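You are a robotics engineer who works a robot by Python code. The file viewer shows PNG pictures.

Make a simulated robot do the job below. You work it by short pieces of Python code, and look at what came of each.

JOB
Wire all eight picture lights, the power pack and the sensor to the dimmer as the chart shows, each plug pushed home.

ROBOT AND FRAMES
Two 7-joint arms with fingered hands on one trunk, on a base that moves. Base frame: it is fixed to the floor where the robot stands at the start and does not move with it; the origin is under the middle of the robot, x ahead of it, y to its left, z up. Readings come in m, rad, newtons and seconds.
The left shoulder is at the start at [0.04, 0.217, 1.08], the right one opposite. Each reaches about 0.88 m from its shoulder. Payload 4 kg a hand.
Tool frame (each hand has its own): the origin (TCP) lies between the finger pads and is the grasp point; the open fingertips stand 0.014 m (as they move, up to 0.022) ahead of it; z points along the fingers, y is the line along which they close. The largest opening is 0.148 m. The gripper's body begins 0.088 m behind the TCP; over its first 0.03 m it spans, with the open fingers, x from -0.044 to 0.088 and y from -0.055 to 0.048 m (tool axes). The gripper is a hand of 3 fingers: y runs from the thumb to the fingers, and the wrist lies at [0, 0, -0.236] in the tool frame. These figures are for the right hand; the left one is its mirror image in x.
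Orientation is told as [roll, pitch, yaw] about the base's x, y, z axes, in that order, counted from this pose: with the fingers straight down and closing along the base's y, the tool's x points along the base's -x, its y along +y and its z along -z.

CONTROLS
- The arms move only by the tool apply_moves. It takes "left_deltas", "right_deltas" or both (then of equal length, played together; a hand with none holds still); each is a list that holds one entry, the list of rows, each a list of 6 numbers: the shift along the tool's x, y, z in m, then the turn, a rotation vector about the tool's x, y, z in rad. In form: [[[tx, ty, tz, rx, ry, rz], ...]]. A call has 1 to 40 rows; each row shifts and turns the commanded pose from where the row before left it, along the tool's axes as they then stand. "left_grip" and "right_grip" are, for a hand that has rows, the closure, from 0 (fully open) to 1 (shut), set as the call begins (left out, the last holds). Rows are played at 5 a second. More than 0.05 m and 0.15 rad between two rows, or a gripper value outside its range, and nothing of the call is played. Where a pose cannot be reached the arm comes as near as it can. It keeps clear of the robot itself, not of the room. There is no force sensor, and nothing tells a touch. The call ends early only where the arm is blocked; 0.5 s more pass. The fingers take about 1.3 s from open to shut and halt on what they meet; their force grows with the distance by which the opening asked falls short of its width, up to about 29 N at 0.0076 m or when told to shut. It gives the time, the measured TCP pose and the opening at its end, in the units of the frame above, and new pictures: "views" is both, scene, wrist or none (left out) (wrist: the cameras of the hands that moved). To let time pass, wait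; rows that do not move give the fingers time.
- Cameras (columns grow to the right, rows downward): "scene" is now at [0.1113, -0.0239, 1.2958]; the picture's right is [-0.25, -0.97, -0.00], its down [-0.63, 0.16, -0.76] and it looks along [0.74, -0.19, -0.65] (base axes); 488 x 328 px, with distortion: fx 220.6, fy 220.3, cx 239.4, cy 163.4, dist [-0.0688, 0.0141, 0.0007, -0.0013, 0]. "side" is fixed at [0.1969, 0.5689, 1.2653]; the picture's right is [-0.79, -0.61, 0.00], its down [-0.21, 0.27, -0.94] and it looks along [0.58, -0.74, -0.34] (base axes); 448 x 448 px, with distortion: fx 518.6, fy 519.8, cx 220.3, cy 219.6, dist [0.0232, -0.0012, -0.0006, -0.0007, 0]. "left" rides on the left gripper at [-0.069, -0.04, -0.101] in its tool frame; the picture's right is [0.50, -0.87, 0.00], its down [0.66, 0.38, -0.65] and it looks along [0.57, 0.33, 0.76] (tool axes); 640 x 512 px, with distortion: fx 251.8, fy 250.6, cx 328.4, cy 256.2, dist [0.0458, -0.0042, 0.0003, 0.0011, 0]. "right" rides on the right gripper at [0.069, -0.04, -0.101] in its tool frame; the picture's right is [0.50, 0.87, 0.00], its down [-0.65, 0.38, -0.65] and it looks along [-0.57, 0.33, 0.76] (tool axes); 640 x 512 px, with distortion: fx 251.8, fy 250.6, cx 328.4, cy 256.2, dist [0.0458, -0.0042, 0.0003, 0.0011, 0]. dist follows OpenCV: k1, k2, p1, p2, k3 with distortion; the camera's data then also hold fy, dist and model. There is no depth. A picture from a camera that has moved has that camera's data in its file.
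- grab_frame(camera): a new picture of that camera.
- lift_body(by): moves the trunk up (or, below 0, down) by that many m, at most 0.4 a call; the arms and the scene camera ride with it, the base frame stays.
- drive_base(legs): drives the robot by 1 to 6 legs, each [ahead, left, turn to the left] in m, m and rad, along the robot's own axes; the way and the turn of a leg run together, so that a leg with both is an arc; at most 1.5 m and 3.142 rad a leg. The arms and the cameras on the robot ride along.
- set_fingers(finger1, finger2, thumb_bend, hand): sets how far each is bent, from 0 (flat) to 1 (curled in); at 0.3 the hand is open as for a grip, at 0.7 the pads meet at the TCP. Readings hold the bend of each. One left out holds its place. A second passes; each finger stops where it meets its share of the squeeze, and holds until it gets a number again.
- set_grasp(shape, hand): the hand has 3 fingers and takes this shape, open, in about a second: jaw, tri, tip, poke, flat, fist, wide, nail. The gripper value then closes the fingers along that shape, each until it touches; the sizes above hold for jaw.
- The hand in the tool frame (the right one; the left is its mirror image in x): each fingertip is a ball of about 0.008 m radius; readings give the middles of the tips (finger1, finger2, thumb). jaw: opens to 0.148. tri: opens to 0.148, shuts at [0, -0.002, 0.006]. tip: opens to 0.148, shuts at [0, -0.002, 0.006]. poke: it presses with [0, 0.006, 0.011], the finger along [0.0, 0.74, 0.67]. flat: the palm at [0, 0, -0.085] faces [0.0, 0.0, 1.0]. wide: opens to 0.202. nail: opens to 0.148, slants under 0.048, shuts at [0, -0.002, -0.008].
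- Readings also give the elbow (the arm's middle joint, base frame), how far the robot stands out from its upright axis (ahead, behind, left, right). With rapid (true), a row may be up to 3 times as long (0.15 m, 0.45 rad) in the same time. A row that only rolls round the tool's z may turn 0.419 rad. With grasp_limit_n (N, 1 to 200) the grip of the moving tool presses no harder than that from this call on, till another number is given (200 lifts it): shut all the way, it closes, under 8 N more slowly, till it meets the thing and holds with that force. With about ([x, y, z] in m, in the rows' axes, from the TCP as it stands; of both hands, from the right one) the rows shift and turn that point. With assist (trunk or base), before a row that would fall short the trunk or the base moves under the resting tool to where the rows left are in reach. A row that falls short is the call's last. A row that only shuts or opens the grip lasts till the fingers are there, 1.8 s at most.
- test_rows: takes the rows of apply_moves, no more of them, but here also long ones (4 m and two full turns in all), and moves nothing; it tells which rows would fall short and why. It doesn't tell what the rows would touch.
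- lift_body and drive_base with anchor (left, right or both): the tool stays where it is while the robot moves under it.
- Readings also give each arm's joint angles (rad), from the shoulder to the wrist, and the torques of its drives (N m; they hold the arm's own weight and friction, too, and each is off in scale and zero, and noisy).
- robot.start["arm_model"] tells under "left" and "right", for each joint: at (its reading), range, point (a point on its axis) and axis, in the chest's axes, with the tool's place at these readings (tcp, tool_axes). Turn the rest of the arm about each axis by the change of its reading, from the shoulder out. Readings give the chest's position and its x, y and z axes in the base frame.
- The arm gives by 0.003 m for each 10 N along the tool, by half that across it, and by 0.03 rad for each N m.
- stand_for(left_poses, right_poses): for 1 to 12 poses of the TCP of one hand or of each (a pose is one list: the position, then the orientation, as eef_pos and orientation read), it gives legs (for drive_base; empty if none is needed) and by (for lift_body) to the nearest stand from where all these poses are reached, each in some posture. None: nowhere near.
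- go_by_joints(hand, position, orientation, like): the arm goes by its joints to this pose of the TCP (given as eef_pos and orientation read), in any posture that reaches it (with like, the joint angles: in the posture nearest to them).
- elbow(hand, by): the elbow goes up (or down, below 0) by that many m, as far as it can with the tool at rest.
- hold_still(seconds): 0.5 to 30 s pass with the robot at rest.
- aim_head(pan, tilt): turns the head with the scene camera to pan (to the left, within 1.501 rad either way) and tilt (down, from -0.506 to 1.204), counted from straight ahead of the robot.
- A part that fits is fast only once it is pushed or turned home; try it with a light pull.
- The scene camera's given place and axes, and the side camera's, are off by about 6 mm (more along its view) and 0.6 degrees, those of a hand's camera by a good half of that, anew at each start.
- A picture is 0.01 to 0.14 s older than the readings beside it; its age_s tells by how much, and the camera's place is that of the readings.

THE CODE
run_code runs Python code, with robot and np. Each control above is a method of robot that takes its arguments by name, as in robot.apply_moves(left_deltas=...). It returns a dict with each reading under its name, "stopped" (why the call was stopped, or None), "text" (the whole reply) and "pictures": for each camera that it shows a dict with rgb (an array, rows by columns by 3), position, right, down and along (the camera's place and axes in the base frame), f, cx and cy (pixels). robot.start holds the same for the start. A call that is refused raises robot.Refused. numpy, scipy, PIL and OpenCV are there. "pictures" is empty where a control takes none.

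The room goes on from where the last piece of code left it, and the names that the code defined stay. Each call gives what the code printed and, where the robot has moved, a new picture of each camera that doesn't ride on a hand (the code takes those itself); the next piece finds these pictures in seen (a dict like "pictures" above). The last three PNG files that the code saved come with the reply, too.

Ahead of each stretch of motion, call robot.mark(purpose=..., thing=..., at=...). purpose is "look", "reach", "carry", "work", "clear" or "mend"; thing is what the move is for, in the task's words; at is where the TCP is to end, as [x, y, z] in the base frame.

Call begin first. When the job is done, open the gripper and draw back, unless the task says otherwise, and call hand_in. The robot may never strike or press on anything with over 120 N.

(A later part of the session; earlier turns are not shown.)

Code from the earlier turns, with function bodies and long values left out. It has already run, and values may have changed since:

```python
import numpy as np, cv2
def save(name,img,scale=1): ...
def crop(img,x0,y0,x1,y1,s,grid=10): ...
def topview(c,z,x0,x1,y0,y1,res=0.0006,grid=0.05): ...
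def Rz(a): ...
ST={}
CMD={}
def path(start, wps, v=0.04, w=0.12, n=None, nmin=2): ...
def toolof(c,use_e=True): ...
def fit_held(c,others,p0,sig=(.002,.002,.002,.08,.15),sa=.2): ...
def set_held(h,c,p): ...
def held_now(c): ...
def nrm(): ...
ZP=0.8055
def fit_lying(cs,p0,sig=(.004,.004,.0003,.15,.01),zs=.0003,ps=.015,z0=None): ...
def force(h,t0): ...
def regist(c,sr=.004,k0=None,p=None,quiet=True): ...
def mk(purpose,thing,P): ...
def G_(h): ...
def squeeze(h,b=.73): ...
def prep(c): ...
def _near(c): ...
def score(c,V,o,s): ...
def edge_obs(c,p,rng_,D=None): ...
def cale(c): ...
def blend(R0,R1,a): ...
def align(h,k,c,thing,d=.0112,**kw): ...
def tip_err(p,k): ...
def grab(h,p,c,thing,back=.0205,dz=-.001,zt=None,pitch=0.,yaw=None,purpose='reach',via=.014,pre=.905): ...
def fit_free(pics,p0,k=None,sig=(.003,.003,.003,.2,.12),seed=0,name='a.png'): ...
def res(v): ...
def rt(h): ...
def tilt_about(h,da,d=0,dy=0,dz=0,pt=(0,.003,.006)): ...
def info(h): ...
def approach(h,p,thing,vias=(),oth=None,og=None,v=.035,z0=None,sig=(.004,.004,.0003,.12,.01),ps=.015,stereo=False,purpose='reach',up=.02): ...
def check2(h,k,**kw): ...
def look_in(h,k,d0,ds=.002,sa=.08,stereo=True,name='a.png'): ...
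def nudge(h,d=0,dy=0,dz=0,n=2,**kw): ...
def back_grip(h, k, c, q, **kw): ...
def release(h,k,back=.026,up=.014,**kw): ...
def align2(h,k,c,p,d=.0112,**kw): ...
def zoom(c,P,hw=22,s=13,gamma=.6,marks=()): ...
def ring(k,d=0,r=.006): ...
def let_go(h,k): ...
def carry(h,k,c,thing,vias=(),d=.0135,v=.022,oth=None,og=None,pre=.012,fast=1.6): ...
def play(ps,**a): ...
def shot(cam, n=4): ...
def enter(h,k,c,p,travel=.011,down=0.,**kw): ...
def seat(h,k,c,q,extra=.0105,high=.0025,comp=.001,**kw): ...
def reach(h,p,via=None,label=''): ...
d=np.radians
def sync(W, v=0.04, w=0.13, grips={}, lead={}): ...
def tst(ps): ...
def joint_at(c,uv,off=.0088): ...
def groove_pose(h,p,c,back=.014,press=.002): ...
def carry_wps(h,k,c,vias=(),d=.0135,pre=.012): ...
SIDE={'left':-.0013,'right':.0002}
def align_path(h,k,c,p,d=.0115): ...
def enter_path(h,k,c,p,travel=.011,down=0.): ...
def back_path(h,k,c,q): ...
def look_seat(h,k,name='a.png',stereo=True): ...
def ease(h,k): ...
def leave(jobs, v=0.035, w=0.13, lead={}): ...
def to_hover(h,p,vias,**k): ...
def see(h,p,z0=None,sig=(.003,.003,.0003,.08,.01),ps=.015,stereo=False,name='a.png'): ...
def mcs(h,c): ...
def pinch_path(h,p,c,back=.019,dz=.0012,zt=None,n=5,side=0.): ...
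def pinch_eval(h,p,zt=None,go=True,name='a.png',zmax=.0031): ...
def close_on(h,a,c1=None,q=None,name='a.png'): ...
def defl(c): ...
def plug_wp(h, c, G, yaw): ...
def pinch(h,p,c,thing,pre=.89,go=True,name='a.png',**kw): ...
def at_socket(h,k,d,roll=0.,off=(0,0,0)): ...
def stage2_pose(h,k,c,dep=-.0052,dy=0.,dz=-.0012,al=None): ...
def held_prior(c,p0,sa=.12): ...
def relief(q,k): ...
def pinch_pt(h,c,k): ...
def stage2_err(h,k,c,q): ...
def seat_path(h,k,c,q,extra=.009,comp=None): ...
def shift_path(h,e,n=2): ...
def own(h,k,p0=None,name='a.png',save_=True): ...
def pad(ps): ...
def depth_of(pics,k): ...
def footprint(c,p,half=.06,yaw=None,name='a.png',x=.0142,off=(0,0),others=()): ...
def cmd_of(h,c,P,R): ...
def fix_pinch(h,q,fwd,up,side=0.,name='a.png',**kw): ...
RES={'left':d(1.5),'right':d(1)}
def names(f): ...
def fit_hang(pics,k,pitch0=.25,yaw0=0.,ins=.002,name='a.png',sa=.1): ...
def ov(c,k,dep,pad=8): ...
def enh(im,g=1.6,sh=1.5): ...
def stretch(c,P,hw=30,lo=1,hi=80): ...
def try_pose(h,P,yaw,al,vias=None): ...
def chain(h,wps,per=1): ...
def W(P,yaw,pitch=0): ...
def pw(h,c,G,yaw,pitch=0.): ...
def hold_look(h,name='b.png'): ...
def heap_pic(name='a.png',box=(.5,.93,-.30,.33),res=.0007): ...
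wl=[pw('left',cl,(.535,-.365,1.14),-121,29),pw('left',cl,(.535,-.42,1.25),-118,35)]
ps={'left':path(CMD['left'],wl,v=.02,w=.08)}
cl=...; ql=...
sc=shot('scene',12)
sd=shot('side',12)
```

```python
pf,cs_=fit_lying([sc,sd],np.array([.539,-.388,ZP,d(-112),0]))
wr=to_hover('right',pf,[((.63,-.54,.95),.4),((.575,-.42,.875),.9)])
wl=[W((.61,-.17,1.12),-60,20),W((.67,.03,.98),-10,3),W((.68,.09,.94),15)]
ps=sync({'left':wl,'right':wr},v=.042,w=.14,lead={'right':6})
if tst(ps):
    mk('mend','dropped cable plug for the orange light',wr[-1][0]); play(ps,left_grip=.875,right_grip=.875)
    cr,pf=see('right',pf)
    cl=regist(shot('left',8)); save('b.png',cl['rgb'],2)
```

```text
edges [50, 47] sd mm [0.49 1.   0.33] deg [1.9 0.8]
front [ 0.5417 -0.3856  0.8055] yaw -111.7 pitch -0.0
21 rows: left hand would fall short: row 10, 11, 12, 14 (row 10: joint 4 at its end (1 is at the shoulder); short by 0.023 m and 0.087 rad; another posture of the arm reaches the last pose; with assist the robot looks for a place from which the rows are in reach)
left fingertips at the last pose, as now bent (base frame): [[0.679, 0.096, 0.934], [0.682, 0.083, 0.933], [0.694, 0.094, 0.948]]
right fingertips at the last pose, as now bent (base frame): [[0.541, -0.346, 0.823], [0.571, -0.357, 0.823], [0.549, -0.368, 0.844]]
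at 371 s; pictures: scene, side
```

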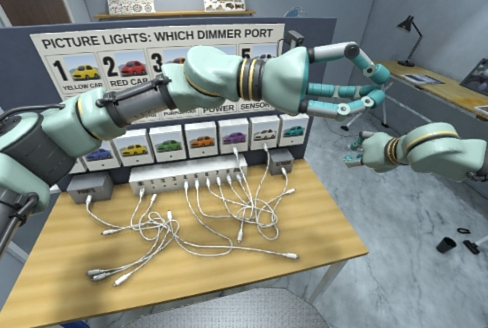

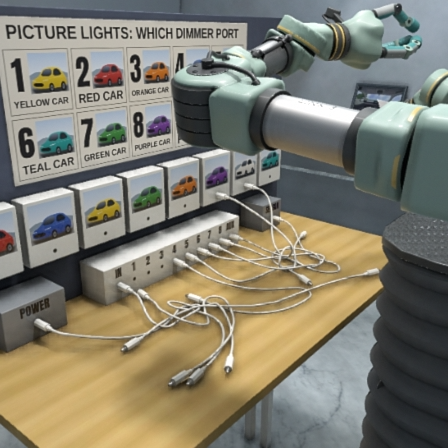

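```python
wl=[W((.66,-.20,1.12),-65,20),W((.735,-.04,.99),-18,4),W((.74,.01,.94),0)]
ps=sync({'left':wl,'right':wr},v=.042,w=.14,lead={'right':6})
if tst(ps):
    mk('mend','dropped cable plug for the orange light',wr[-1][0]); play(ps,left_grip=.875,right_grip=.875)
    cr,pf=see('right',pf)
    cl=regist(shot('left',8)); save('b.png',cl['rgb'],2)
```

```text
21 rows: every row is in reach
left fingertips at the last pose, as now bent (base frame): [[0.741, 0.016, 0.933], [0.74, 0.003, 0.932], [0.755, 0.01, 0.947]]
right fingertips at the last pose, as now bent (base frame): [[0.541, -0.346, 0.823], [0.571, -0.357, 0.823], [0.549, -0.368, 0.844]]
  left t=376.4 m-c [ 0.5  1.3 -1.8] q [ 1.88  0.57 -2.21  2.3   1.02 -1.59 -0.63]
  right t=376.4 m-c [ 0.2 -0.9  0.3] q [ 1.62  0.2  -2.21  1.83  2.55 -2.18  1.14]
   right teal dropped [] e [ 0.3  0.5 -0.1 -1.1  0.4 -1.3]
   edges [95] sd mm [0.1  0.35 0.34] deg [0.5 0.7]
front [ 0.5404 -0.3868  0.8054] yaw -113.0 pitch 0.2
   left p1,yellow,green dropped [] e [ 0.2 -0.   0.1 -0.4  1.3 -0.1]
at 376 s; pictures: scene, side, a.png, b.png
```

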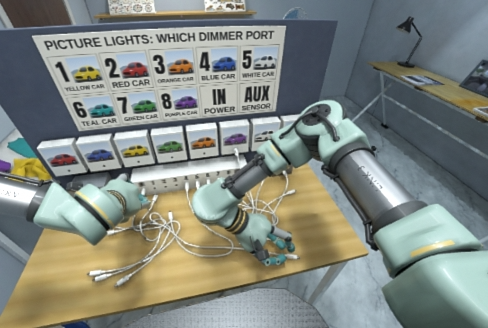

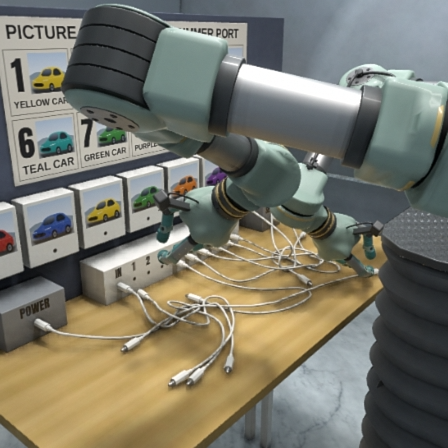

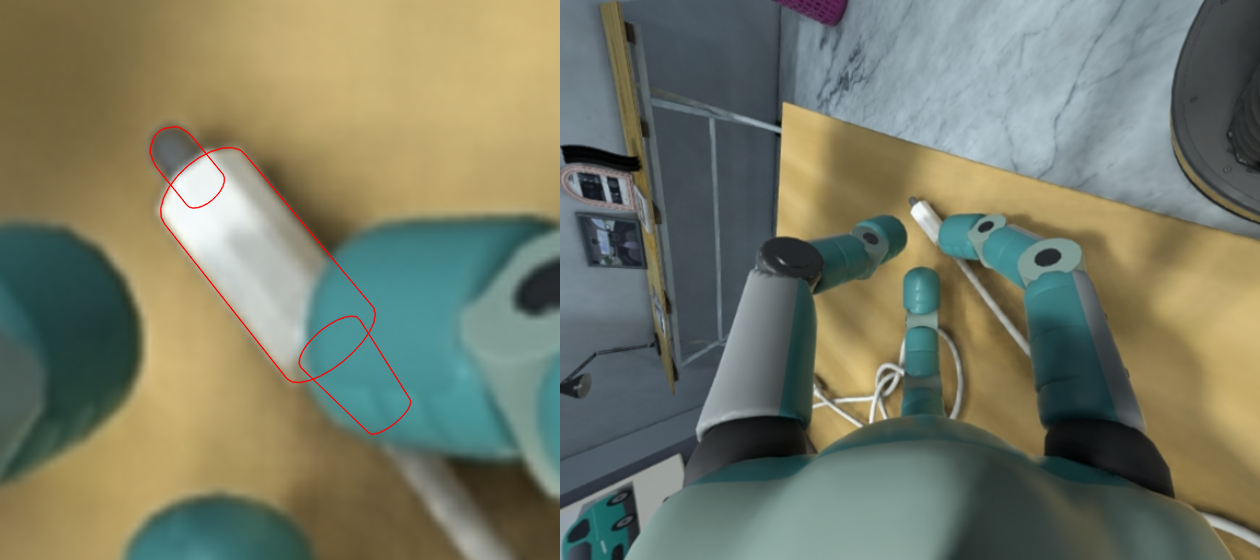

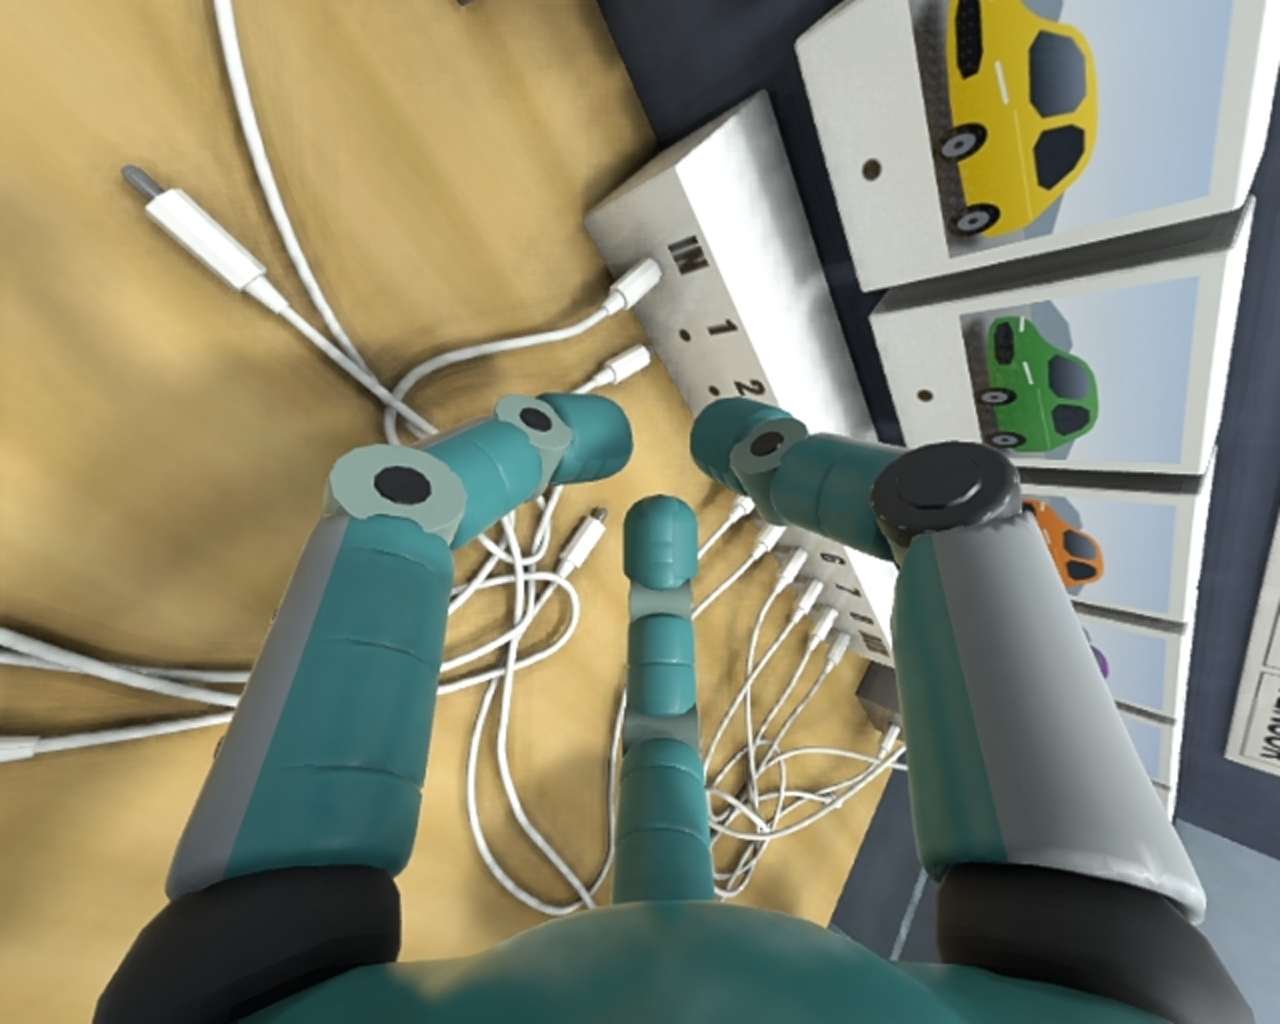

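```python
def pinch2(h,p,c,thing,back=.0203,dz=.0014,name='a.png',**kw):
    c1,q=pinch(h,p,c,thing,go=False,back=back,dz=dz,name=name,**kw); return try_close(h,c1,q,name)
def try_close(h,c1,q,name='a.png'):
    Pt,Rt=toolof(c1); G=Pt+Rt@[SIDE[h],.0074,.006]; X=Rz(q[3])[:,0]; a=(q[:3]-G)@X; sd_=(q[:3]-G)@Rz(q[3])[:,1]; zz=G[2]-q[2]
    if .0178<a<.0218 and abs(sd_)<.002 and .0001<zz<.0016:
        c2,q2=close_on(h,a,name=name); print('  ',rt(h)); return c2,q2,True
    return c1,q,False
cr,qr,ok=pinch2('right',pf,cr,'cable plug for the orange light')
```

```text
settled m-c [ 0.9 -1.2 -0.8]
  right t=378.0 m-c [-1.1 -1.9  1.1] q [ 1.58  0.25 -2.22  1.84  2.52 -2.18  1.15]
   right  dropped [] e [0. 0. 0. 0. 0. 0.]
   edges [111] sd mm [0.11 0.3  0.29] deg [0.5 0.7]
front [ 0.5378 -0.387   0.8055] yaw -115.4 pitch 0.3
  settled m-c [-0.9 -1.6  0.6]
  right before squeeze: behind 20.1 side -0.0 tips above axis 1.7 defl 1.5 yaw err 2.3
  NOT squeezed
at 379 s; pictures: scene, side, a.png
```

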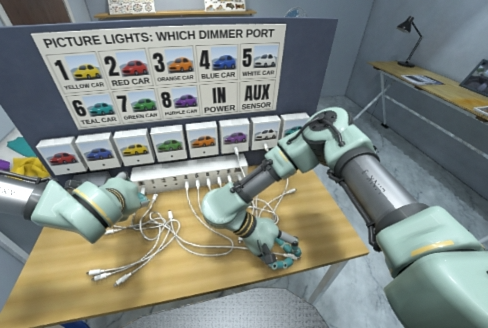

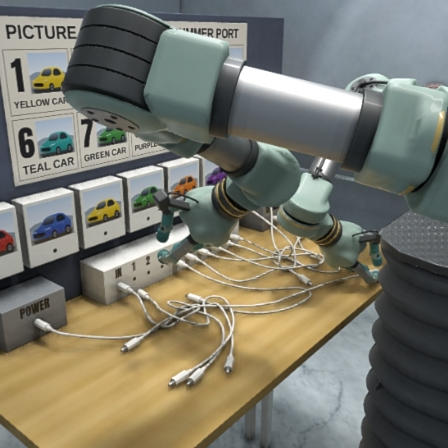

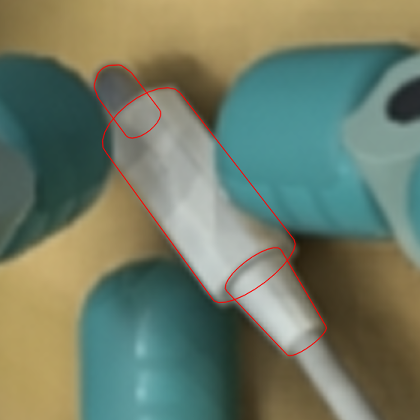

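```python
cr,qr=close_on('right',.0201,name='c.png'); print(rt('right'))
if defl(cr)>2.8:
    wr=[pw('right',cr,(.535,-.41,.8062),-112),pw('right',cr,(.532,-.48,.8062),-109),pw('right',cr,(.535,-.55,.8062),-106)]
    ps={'right':path(CMD['right'],wr,v=.016,w=.08)}
    if tst(ps):
        mk('carry','cable for the orange light, out of the heap',wr[-1][0]); play(ps)
        cr,qr=hold_look('right'); print(np.round(mcs('right',cr)*1e3,1))
        sd=shot('side',6); cl=regist(shot('left',4)); save('a.png',np.hstack([crop(sd['rgb'],20,250,300,420,4,grid=1000),cv2.resize(cl['rgb'][150:450,100:400],(680,680),interpolation=cv2.INTER_CUBIC)]))
```

```text
tips [[12.0, 3.8, 7.5], [-11.3, 3.9, 6.2], [0.3, -16.1, 6.2]]
   right  dropped [] e [0. 0. 0. 0. 0. 0.]
   edges [92] sd mm [0.14 0.43 0.46] deg [0.6 0.9]
front [ 0.5368 -0.3898  0.8056] yaw -113.9 pitch 0.9 | ahead 20.1 side 0.1 up -3.5 | alpha 49.4 yaw-in-hand 0.8
  after squeeze: defl 2.9
r [12.3 11.7] t [2.7 2.3] z [7.5 6.2]
13 rows: every row is in reach
right fingertips at the last pose, as now bent (base frame): [[0.525, -0.548, 0.808], [0.548, -0.553, 0.809], [0.533, -0.563, 0.824]]
  right t=382.6 m-c [-1.1 -3.1 -1.2] q [ 1.59  0.75 -2.28  2.08  2.14 -2.3   0.96]
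   right  dropped [] e [0. 0. 0. 0. 0. 0.]
   edges [90] sd mm [0.19 0.4  0.46] deg [0.7 1.1]
front [ 0.5301 -0.5705  0.8052] yaw -106.5 pitch 0.3 | ahead 19.1 side 0.2 up -3.4 | alpha 49.1 yaw-in-hand 0.9
  defl 3.3 r [11.6 11.7] t [3.8 2.3] z [7.6 6.2] tau [13.7  0.3  3.7  0.8 -0.1 -0.4 -0.1]
[-0.4 -3.3 -1.7]
   left p1,p2,yellow,green dropped [] e [-0.2  0.8  1.1 -2.1  0.1 -0.4]
at 383 s; pictures: scene, side, c.png, b.png, a.png
```

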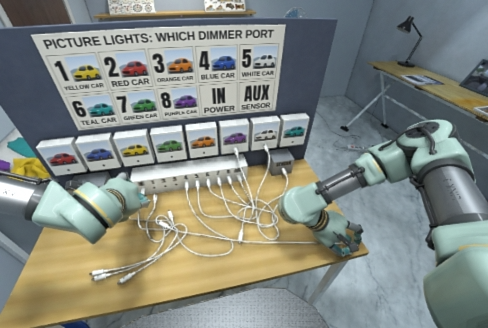

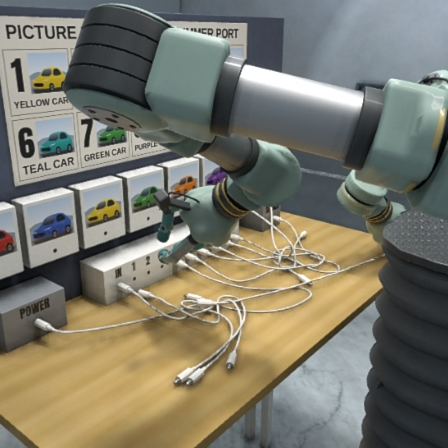

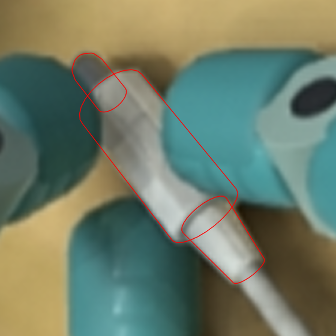

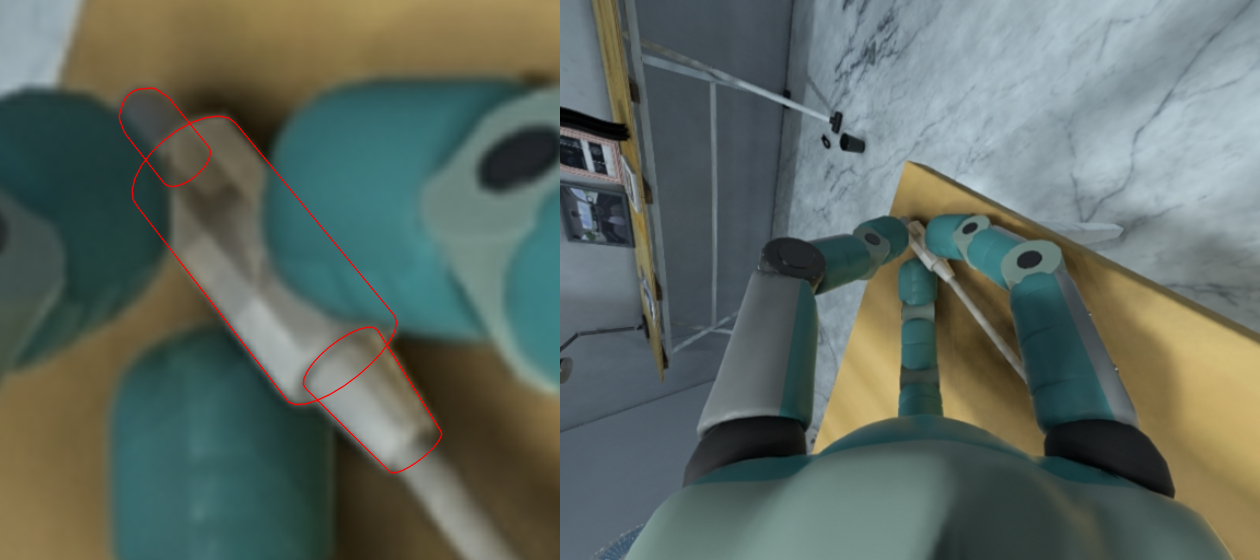

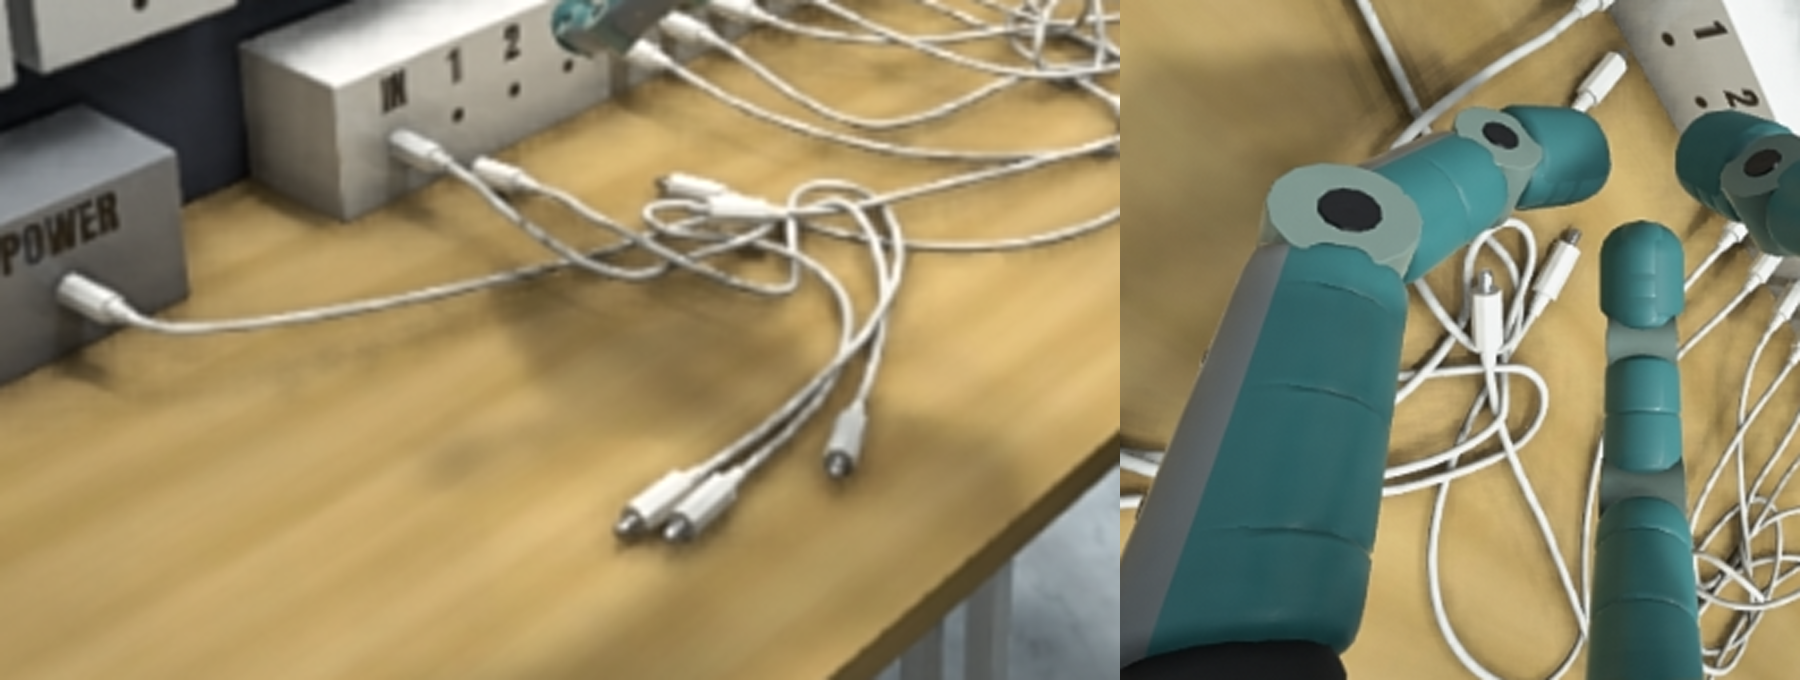

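```python
Pc,Rc=CMD['right']; X=Rz(qr[3])[:,0]
play({'right':path(CMD['right'],[(Pc-.001*X+[0,0,.0008],Rc)],n=2)},right_grip=.89,grasp_limit_n=200)
p_=qr.copy(); p_[2]=ZP; p_[4]=0; p_[:3]-=.003*X
cr,qr=pinch_eval('right',p_,go=False); print(rt('right'))
```

```text
right t=384.4 m-c [ 0.1 -2.4 -2.1] q [ 1.6   0.74 -2.28  2.08  2.15 -2.3   0.96]
   right  dropped [] e [0. 0. 0. 0. 0. 0.]
   edges [117] sd mm [0.16 0.27 0.29] deg [0.5 0.7]
front [ 0.532  -0.5622  0.8057] yaw -108.2 pitch 0.2
  settled m-c [-0.  -2.6 -3. ]
  right before squeeze: behind 16.0 side -0.4 tips above axis -0.2 defl 3.7 yaw err 2.8
  NOT squeezed
r [14.5 14.5] t [2.9 2.9] z [6.1 6.3]
at 384 s; pictures: scene, side, a.png
```

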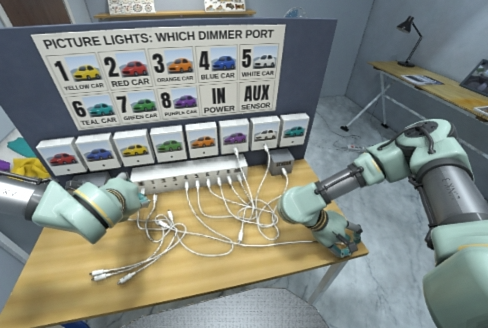

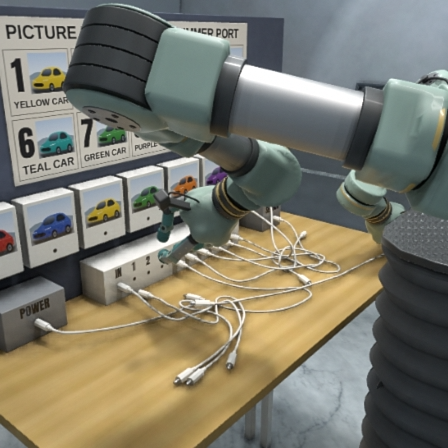

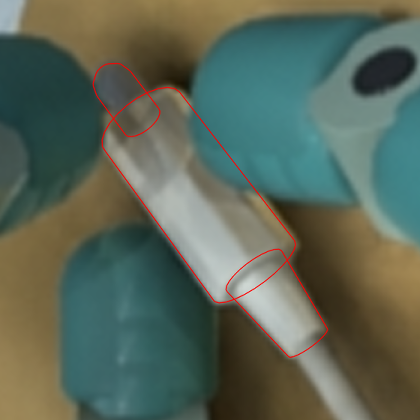

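```python
def refix(h,q,fwd,up,side=0.,name='a.png',hop=.002):
    Pc,Rc=CMD[h]; E=Pc+Rz(q[3])@[fwd,side,up]
    play({h:[((Pc+E)/2+[0,0,hop],Rc),(E+[0,0,hop*.5],Rc),(E,Rc)]}); c1,q1=pinch_eval(h,q,go=False,name=name); return try_close(h,c1,q1,name)
cr,qr,ok=refix('right',qr,-.0038,.0012)
```

```text
right t=385.5 m-c [ 0.7 -1.7 -1.6] q [ 1.6   0.73 -2.28  2.08  2.16 -2.29  0.96]
   right  dropped [] e [0. 0. 0. 0. 0. 0.]
   edges [117] sd mm [0.14 0.26 0.28] deg [0.5 0.6]
front [ 0.5323 -0.5595  0.8056] yaw -108.8 pitch -0.0
  settled m-c [ 0.2 -1.1 -3. ]
  right before squeeze: behind 18.5 side -0.5 tips above axis 1.0 defl 2.6 yaw err 3.3
  NOT squeezed
   tips [[12.1, 3.6, 6.2], [-9.7, 2.3, 6.5], [-0.2, -17.3, 6.0]]
   right  dropped [] e [0. 0. 0. 0. 0. 0.]
   edges [93] sd mm [0.19 0.39 0.46] deg [0.6 1. ]
front [ 0.5319 -0.561   0.8076] yaw -107.7 pitch 1.8 | ahead 16.7 side -0.0 up -2.5 | alpha 47.4 yaw-in-hand 2.2
  after squeeze: defl 3.4
   r [12.3  9.6] t [2.9 2.9] z [6.2 6.5]
at 386 s; pictures: scene, side, a.png
```

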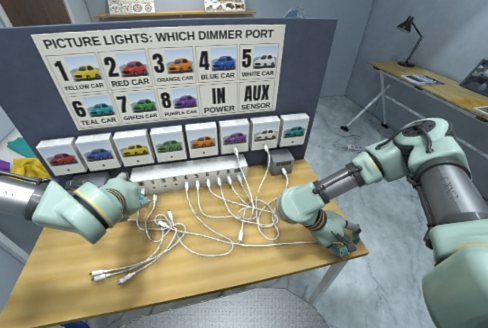

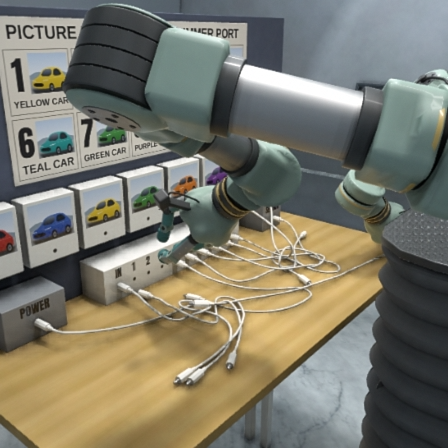

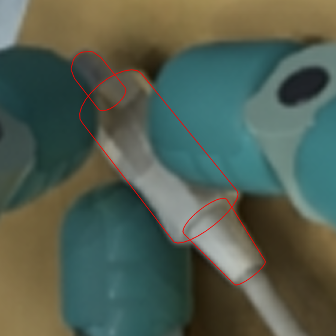

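```python
wr=[pw('right',cr,(.527,-.585,.825),-107,4),pw('right',cr,(.518,-.655,.885),-106,8)]
ps={'right':path(CMD['right'],wr,v=.02,w=.08)}
if tst(ps):
    mk('carry','cable for the orange light, out of the heap',wr[-1][0]); play(ps)
    cr,qr=hold_look('right')
    sd=shot('side',4); cl=regist(shot('left',3)); save('a.png',np.hstack([crop(sd['rgb'],60,240,340,410,4,grid=1000),cv2.resize(cl['rgb'][200:500,100:400],(680,680),interpolation=cv2.INTER_CUBIC)]))
```

```text
9 rows: every row is in reach
right fingertips at the last pose, as now bent (base frame): [[0.506, -0.656, 0.889], [0.528, -0.662, 0.889], [0.515, -0.67, 0.906]]
  right t=388.9 m-c [-1.6 -3.6 -1.6] q [ 1.85  1.03 -2.44  2.18  2.16 -2.52  0.85]
   right  dropped [] e [0. 0. 0. 0. 0. 0.]
   edges [51] sd mm [0.69 0.63 1.02] deg [2.5 3.6]
front [ 0.5105 -0.6728  0.8866] yaw -108.8 pitch 3.5 | ahead 14.3 side -0.2 up -4.0 | alpha 52.0 yaw-in-hand 5.3
  defl 3.9 r [12.3  9.6] t [2.9 2.9] z [6.2 6.5] tau [11.7 -3.9  4.3  0.7 -0.1 -0.5  0. ]
   left p1,p2,yellow,green dropped [] e [-0.   0.3 -0.4 -0.7 -0.   0.7]
at 389 s; pictures: scene, side, b.png, a.png
```

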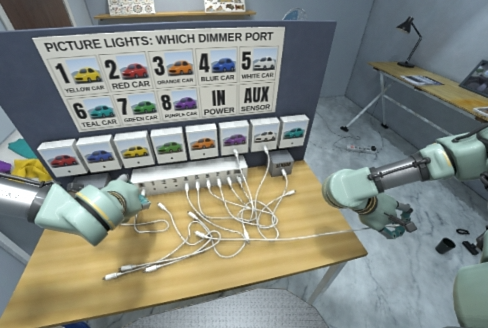

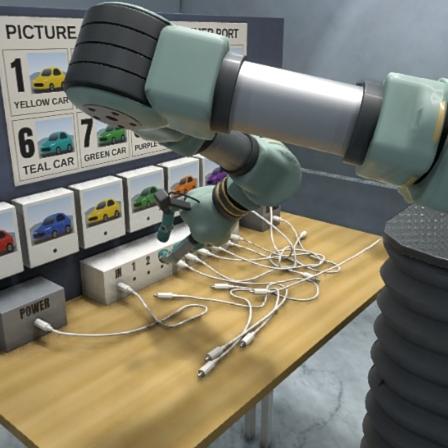

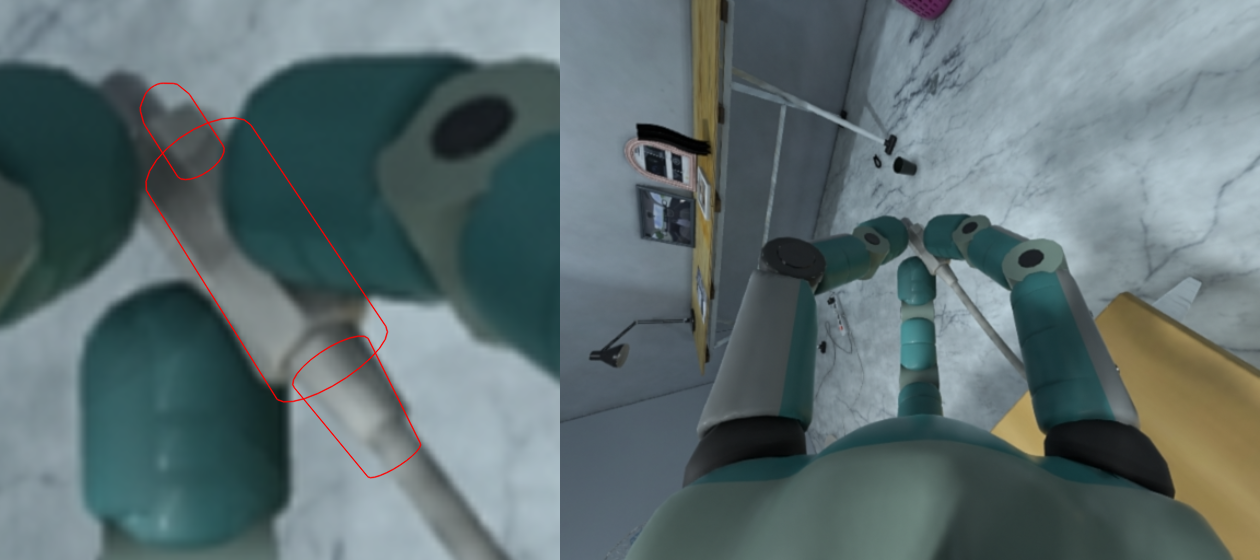

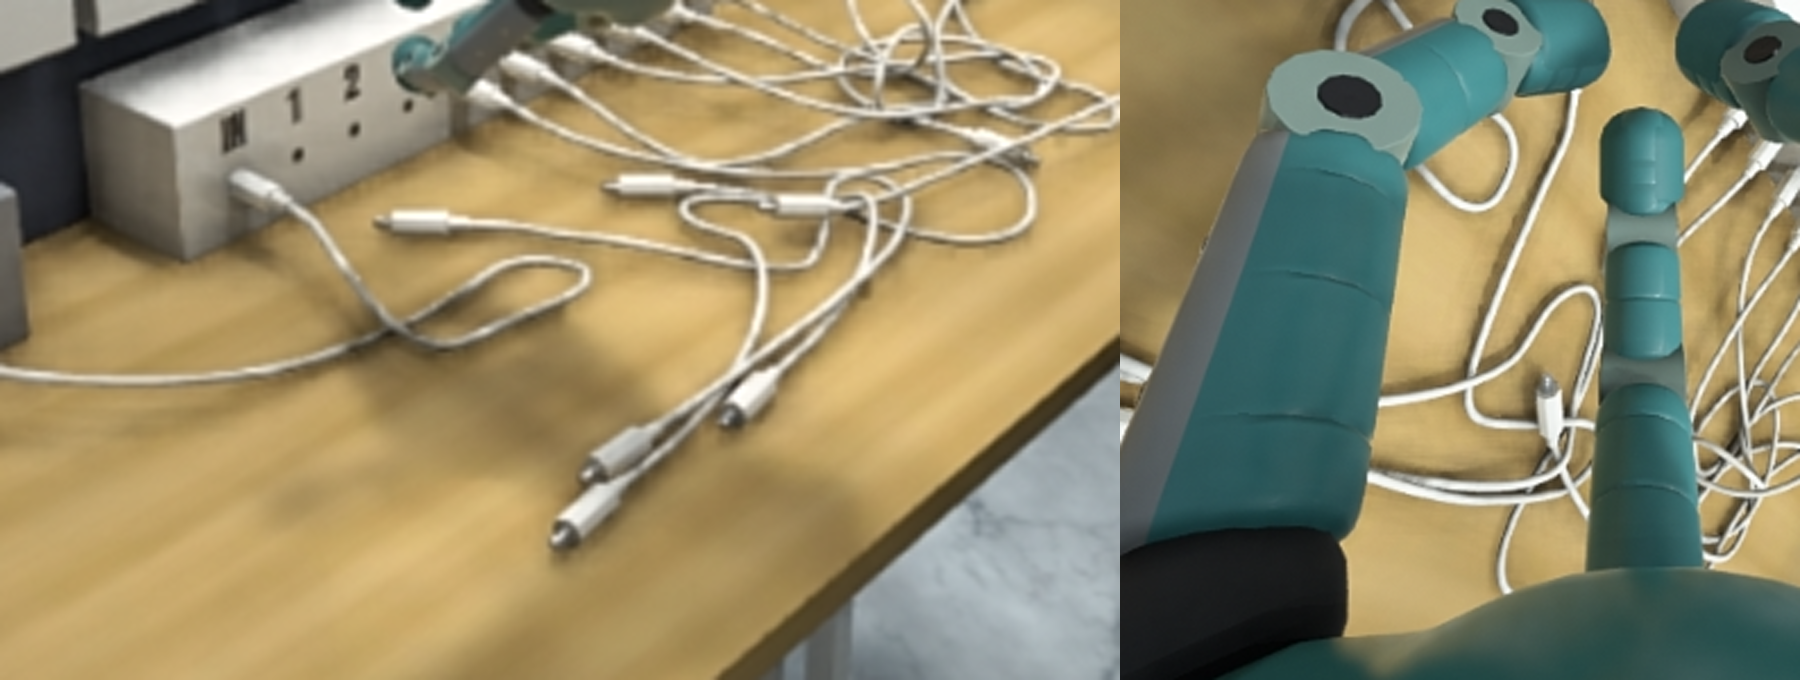

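```python
sc=shot('scene',10); sd=shot('side',10); cl=regist(shot('left',8))
save('a.png',topview(cale(sc),ZP,.52,.88,-.32,.14,res=.00035))
save('b.png',topview(cale(sd),ZP,.52,.88,-.32,.14,res=.00035))
save('c.png',crop(cl['rgb'],60,300,400,480,5,grid=1000))
qr,cs_=fit_held(cr,[],held_now(cr),sig=(.0008,.0008,.0008,.03,.03),sa=.04); print(ST['time_s'])
```

```text
left p1,p2,yellow,green dropped [] e [-0.   0.3 -0.4 -0.7 -0.   0.7]
   edges [57] sd mm [0.49 0.49 0.78] deg [1.4 1.9]
front [ 0.5103 -0.6753  0.8882] yaw -107.4 pitch 6.8 | ahead 16.7 side -0.3 up -3.6 | alpha 48.7 yaw-in-hand 3.9
388.9
at 389 s; pictures: a.png, b.png, c.png
```

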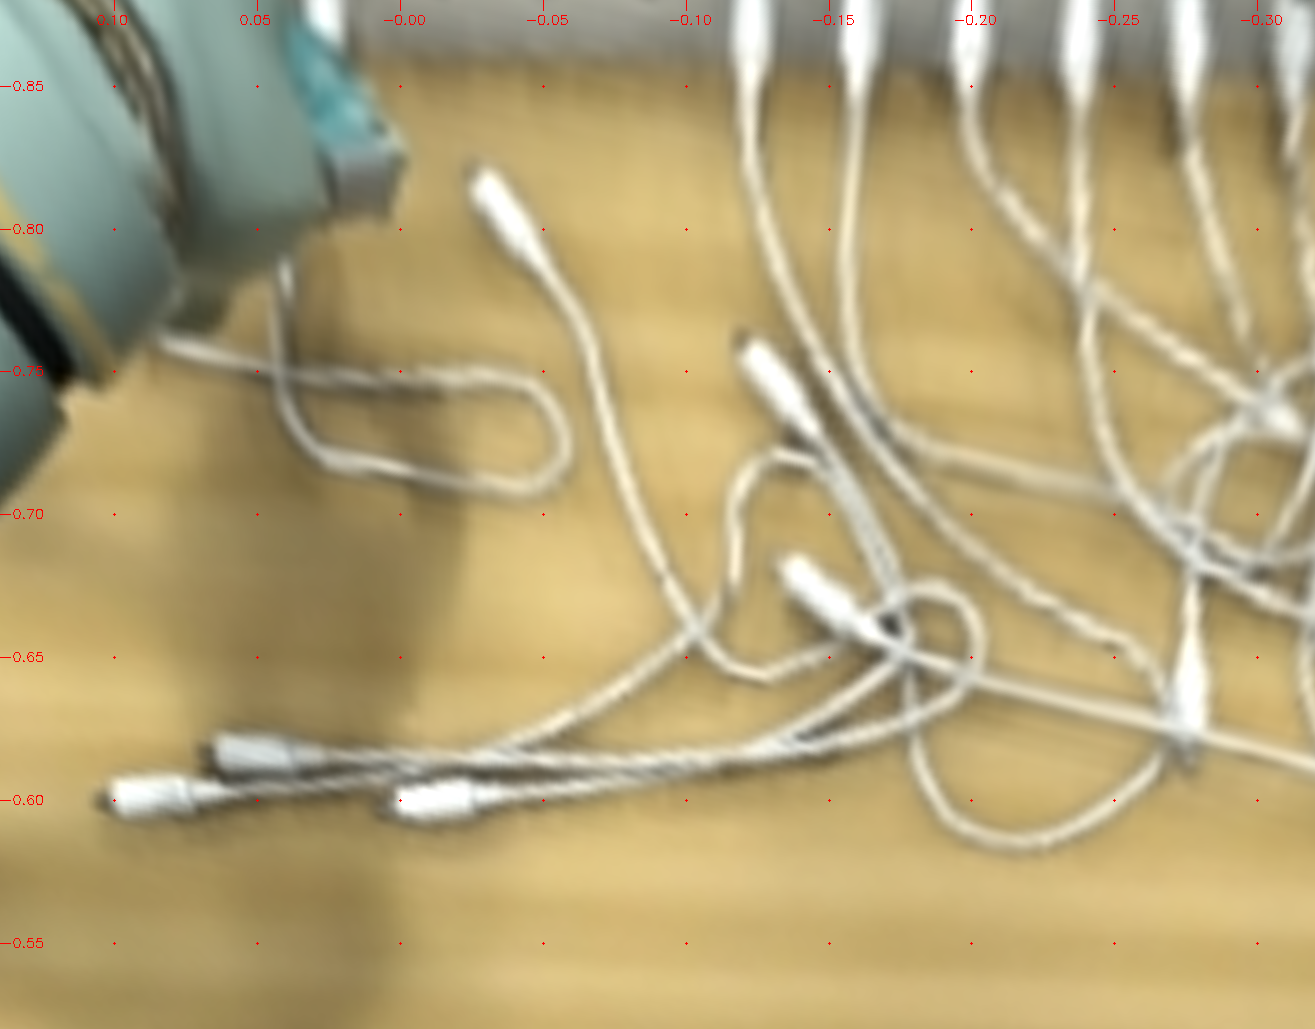

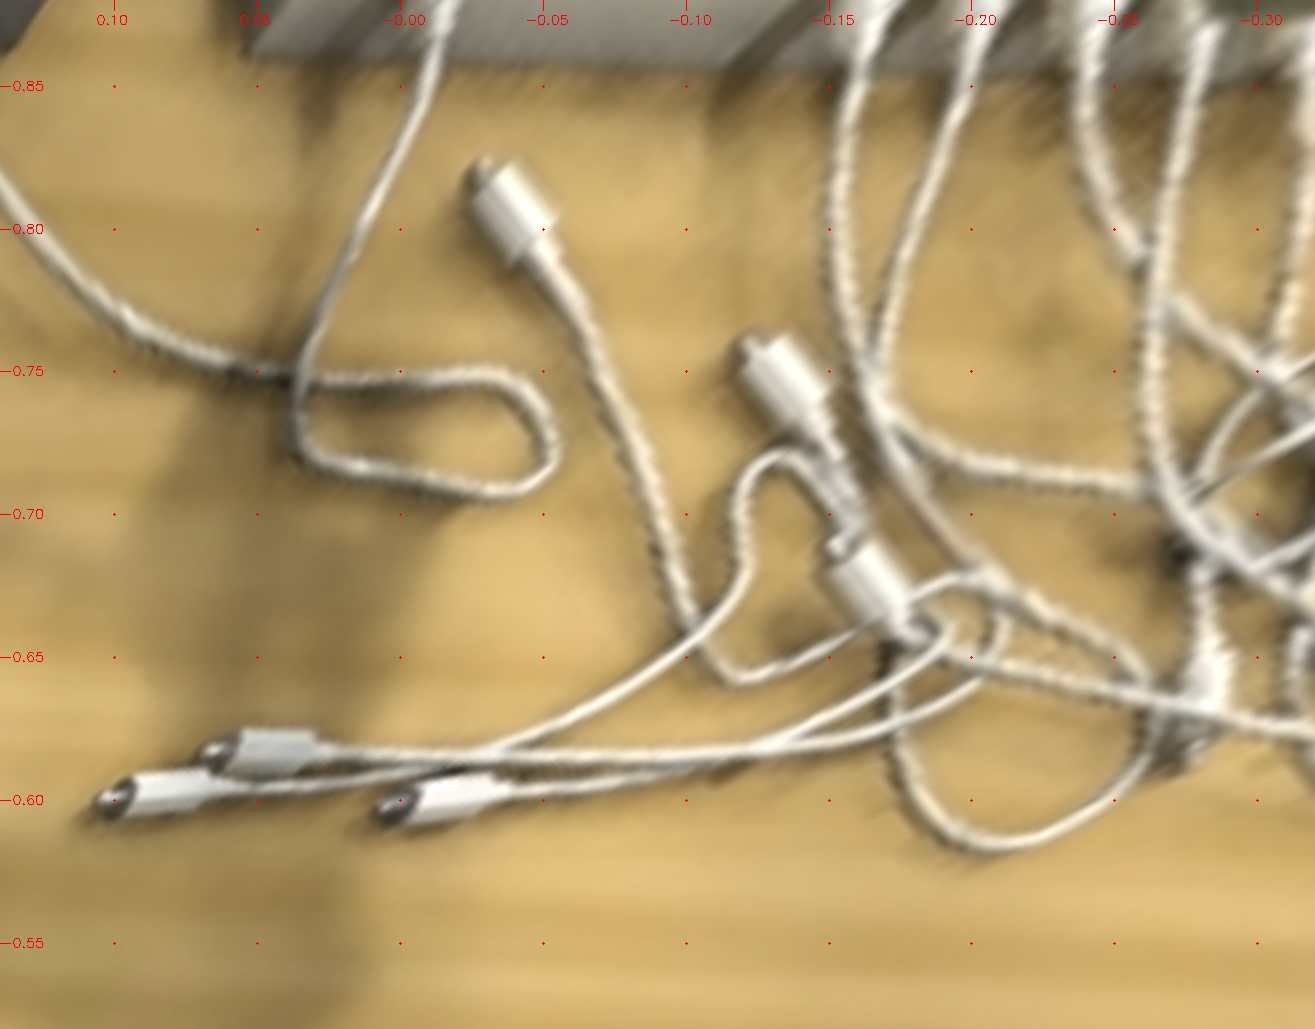

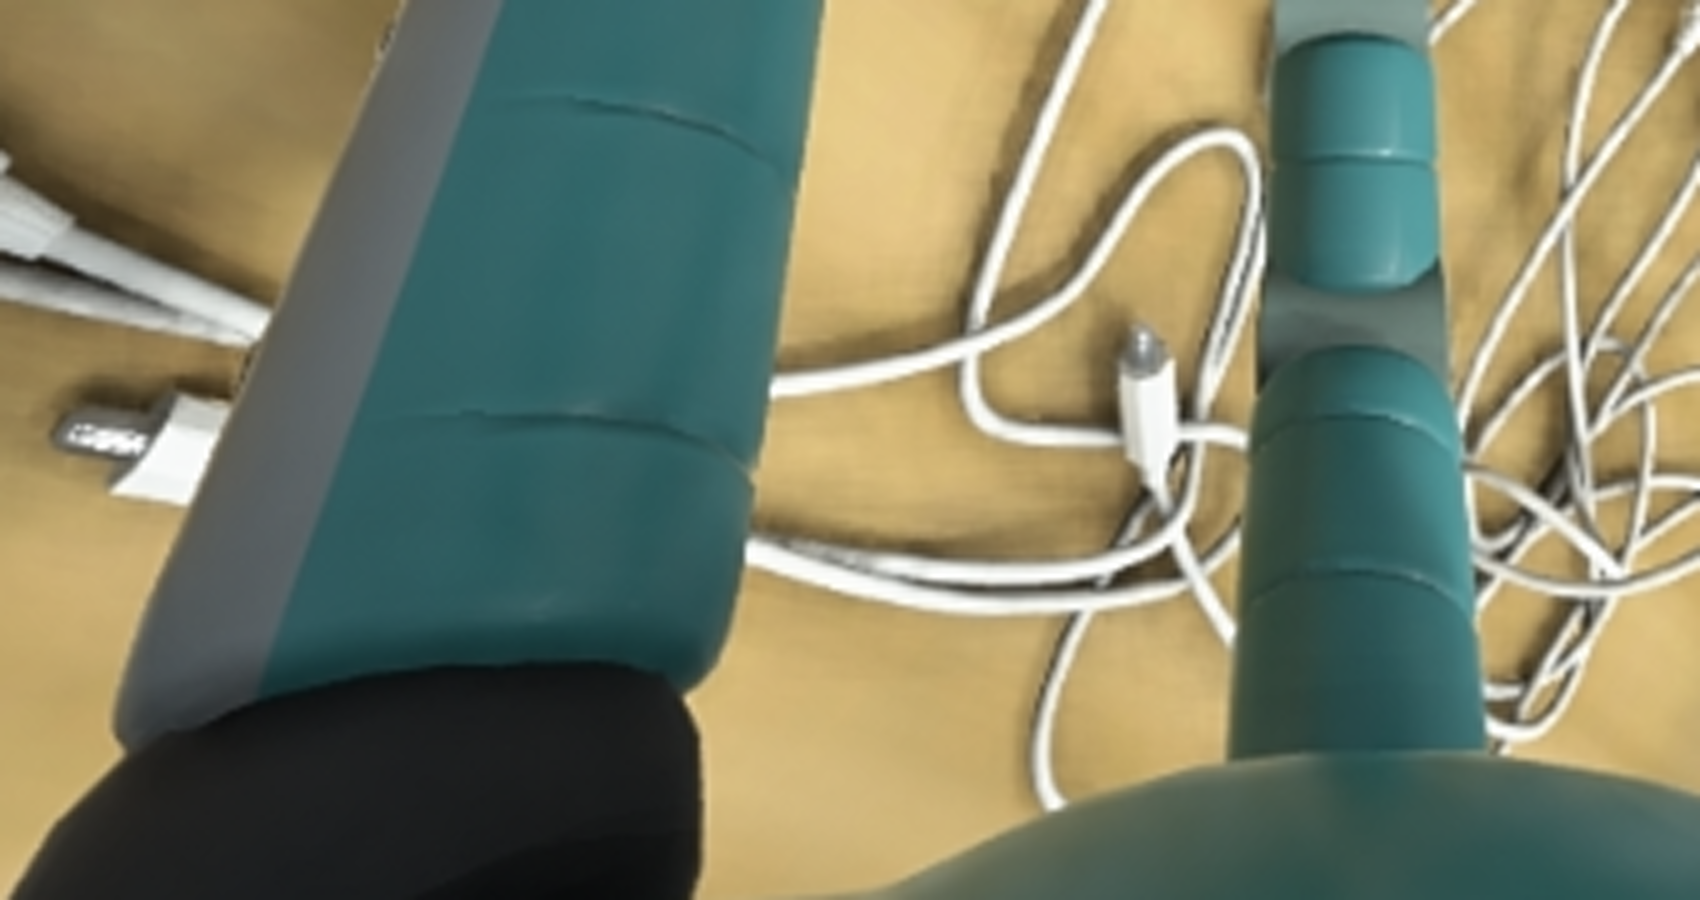

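```python
RES['right']=d(0)
vr=[pw('right',cr,G,y,p) for G,y,p in(((.575,-.575,.90),-82,4),((.65,-.44,.93),-48,2),((.70,-.31,.945),-15,0),((.775,-.222,.938),3,0))]
wr=vr+carry_wps('right','orange',cr)
ps={'right':path(CMD['right'],wr,v=.034,w=.12)}
if tst(ps):
    mk('carry','cable plug to the orange light',wr[-1][0]); play(ps)
    cr,qr=own('right','orange'); print(rt('right'))
```

```text
21 rows: every row is in reach
right fingertips at the last pose, as now bent (base frame): [[0.864, -0.209, 0.925], [0.864, -0.187, 0.925], [0.878, -0.196, 0.939]]
  right t=394.4 m-c [ 0.1 -2.1 -0.2] q [ 1.41  0.36 -1.51  1.7   1.1  -1.68 -1.25]
   right green,orange dropped [] e [ 0.2  1.1  1.3 -0.3  0.5  0.3]
   edges [75] sd mm [0.47 0.36 0.59] deg [0.9 1.5]
   ahead 18.2 side -0.2 up -3.4 | alpha 48.9 yaw-in-hand -0.4 defl 4.0
   front vs orange: depth -11.7 side 2.2 up -1.7 | tip side 2.6 up -1.9 | yaw 2.5 pitch -1.1
r [10.9  9.6] t [2.7 2.9] z [7.1 6.5]
at 395 s; pictures: scene, side, a.png
```

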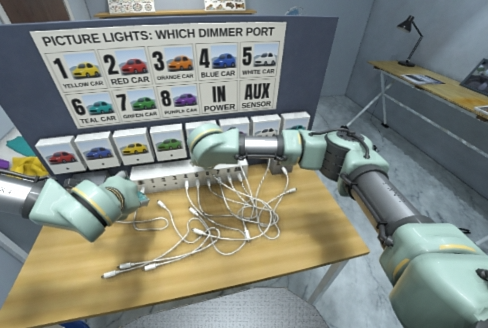

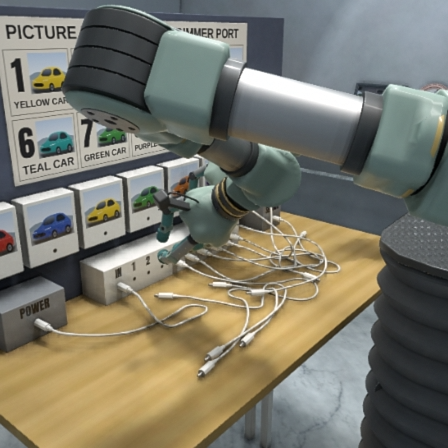

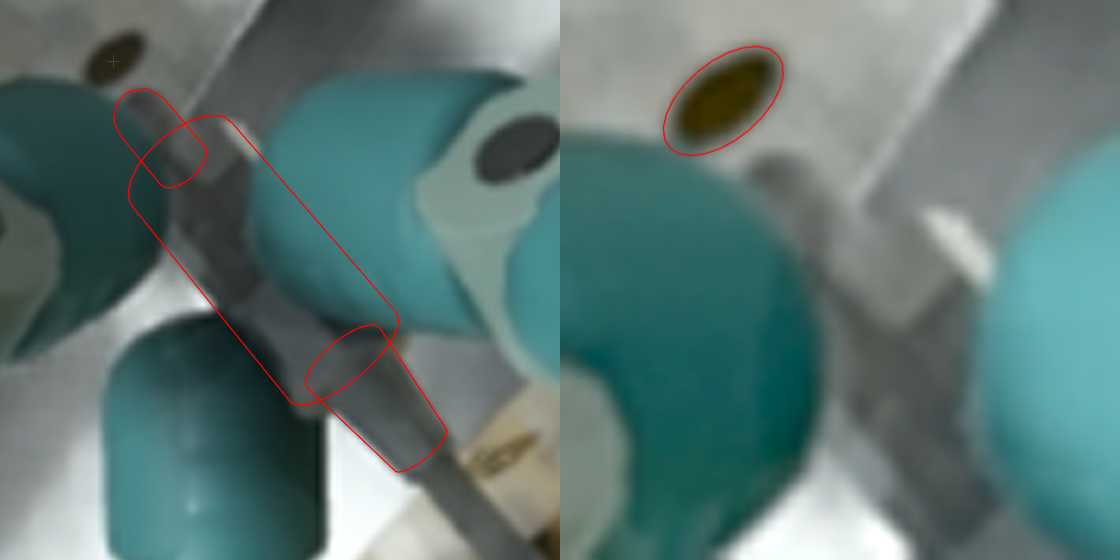

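```python
qr[:3]-=.001*nrm(); RES['right']=d(1.5)
play({'right':align_path('right','orange',cr,qr,.0125)})
cr,qr=own('right','orange')
```

```text
right t=395.5 m-c [-1.4 -2.   0.8] q [ 1.4   0.36 -1.52  1.71  1.09 -1.71 -1.21]
   right green,orange dropped [] e [-0.3  0.4 -0.1 -0.4 -0.6  0.1]
   edges [58] sd mm [0.51 0.38 0.66] deg [1.  1.6]
   ahead 18.0 side -0.1 up -4.4 | alpha 51.3 yaw-in-hand 0.8 defl 3.9
   front vs orange: depth -12.7 side -0.8 up -2.4 | tip side -0.8 up -2.8 | yaw 0.2 pitch -2.4
at 396 s; pictures: scene, side, a.png
```

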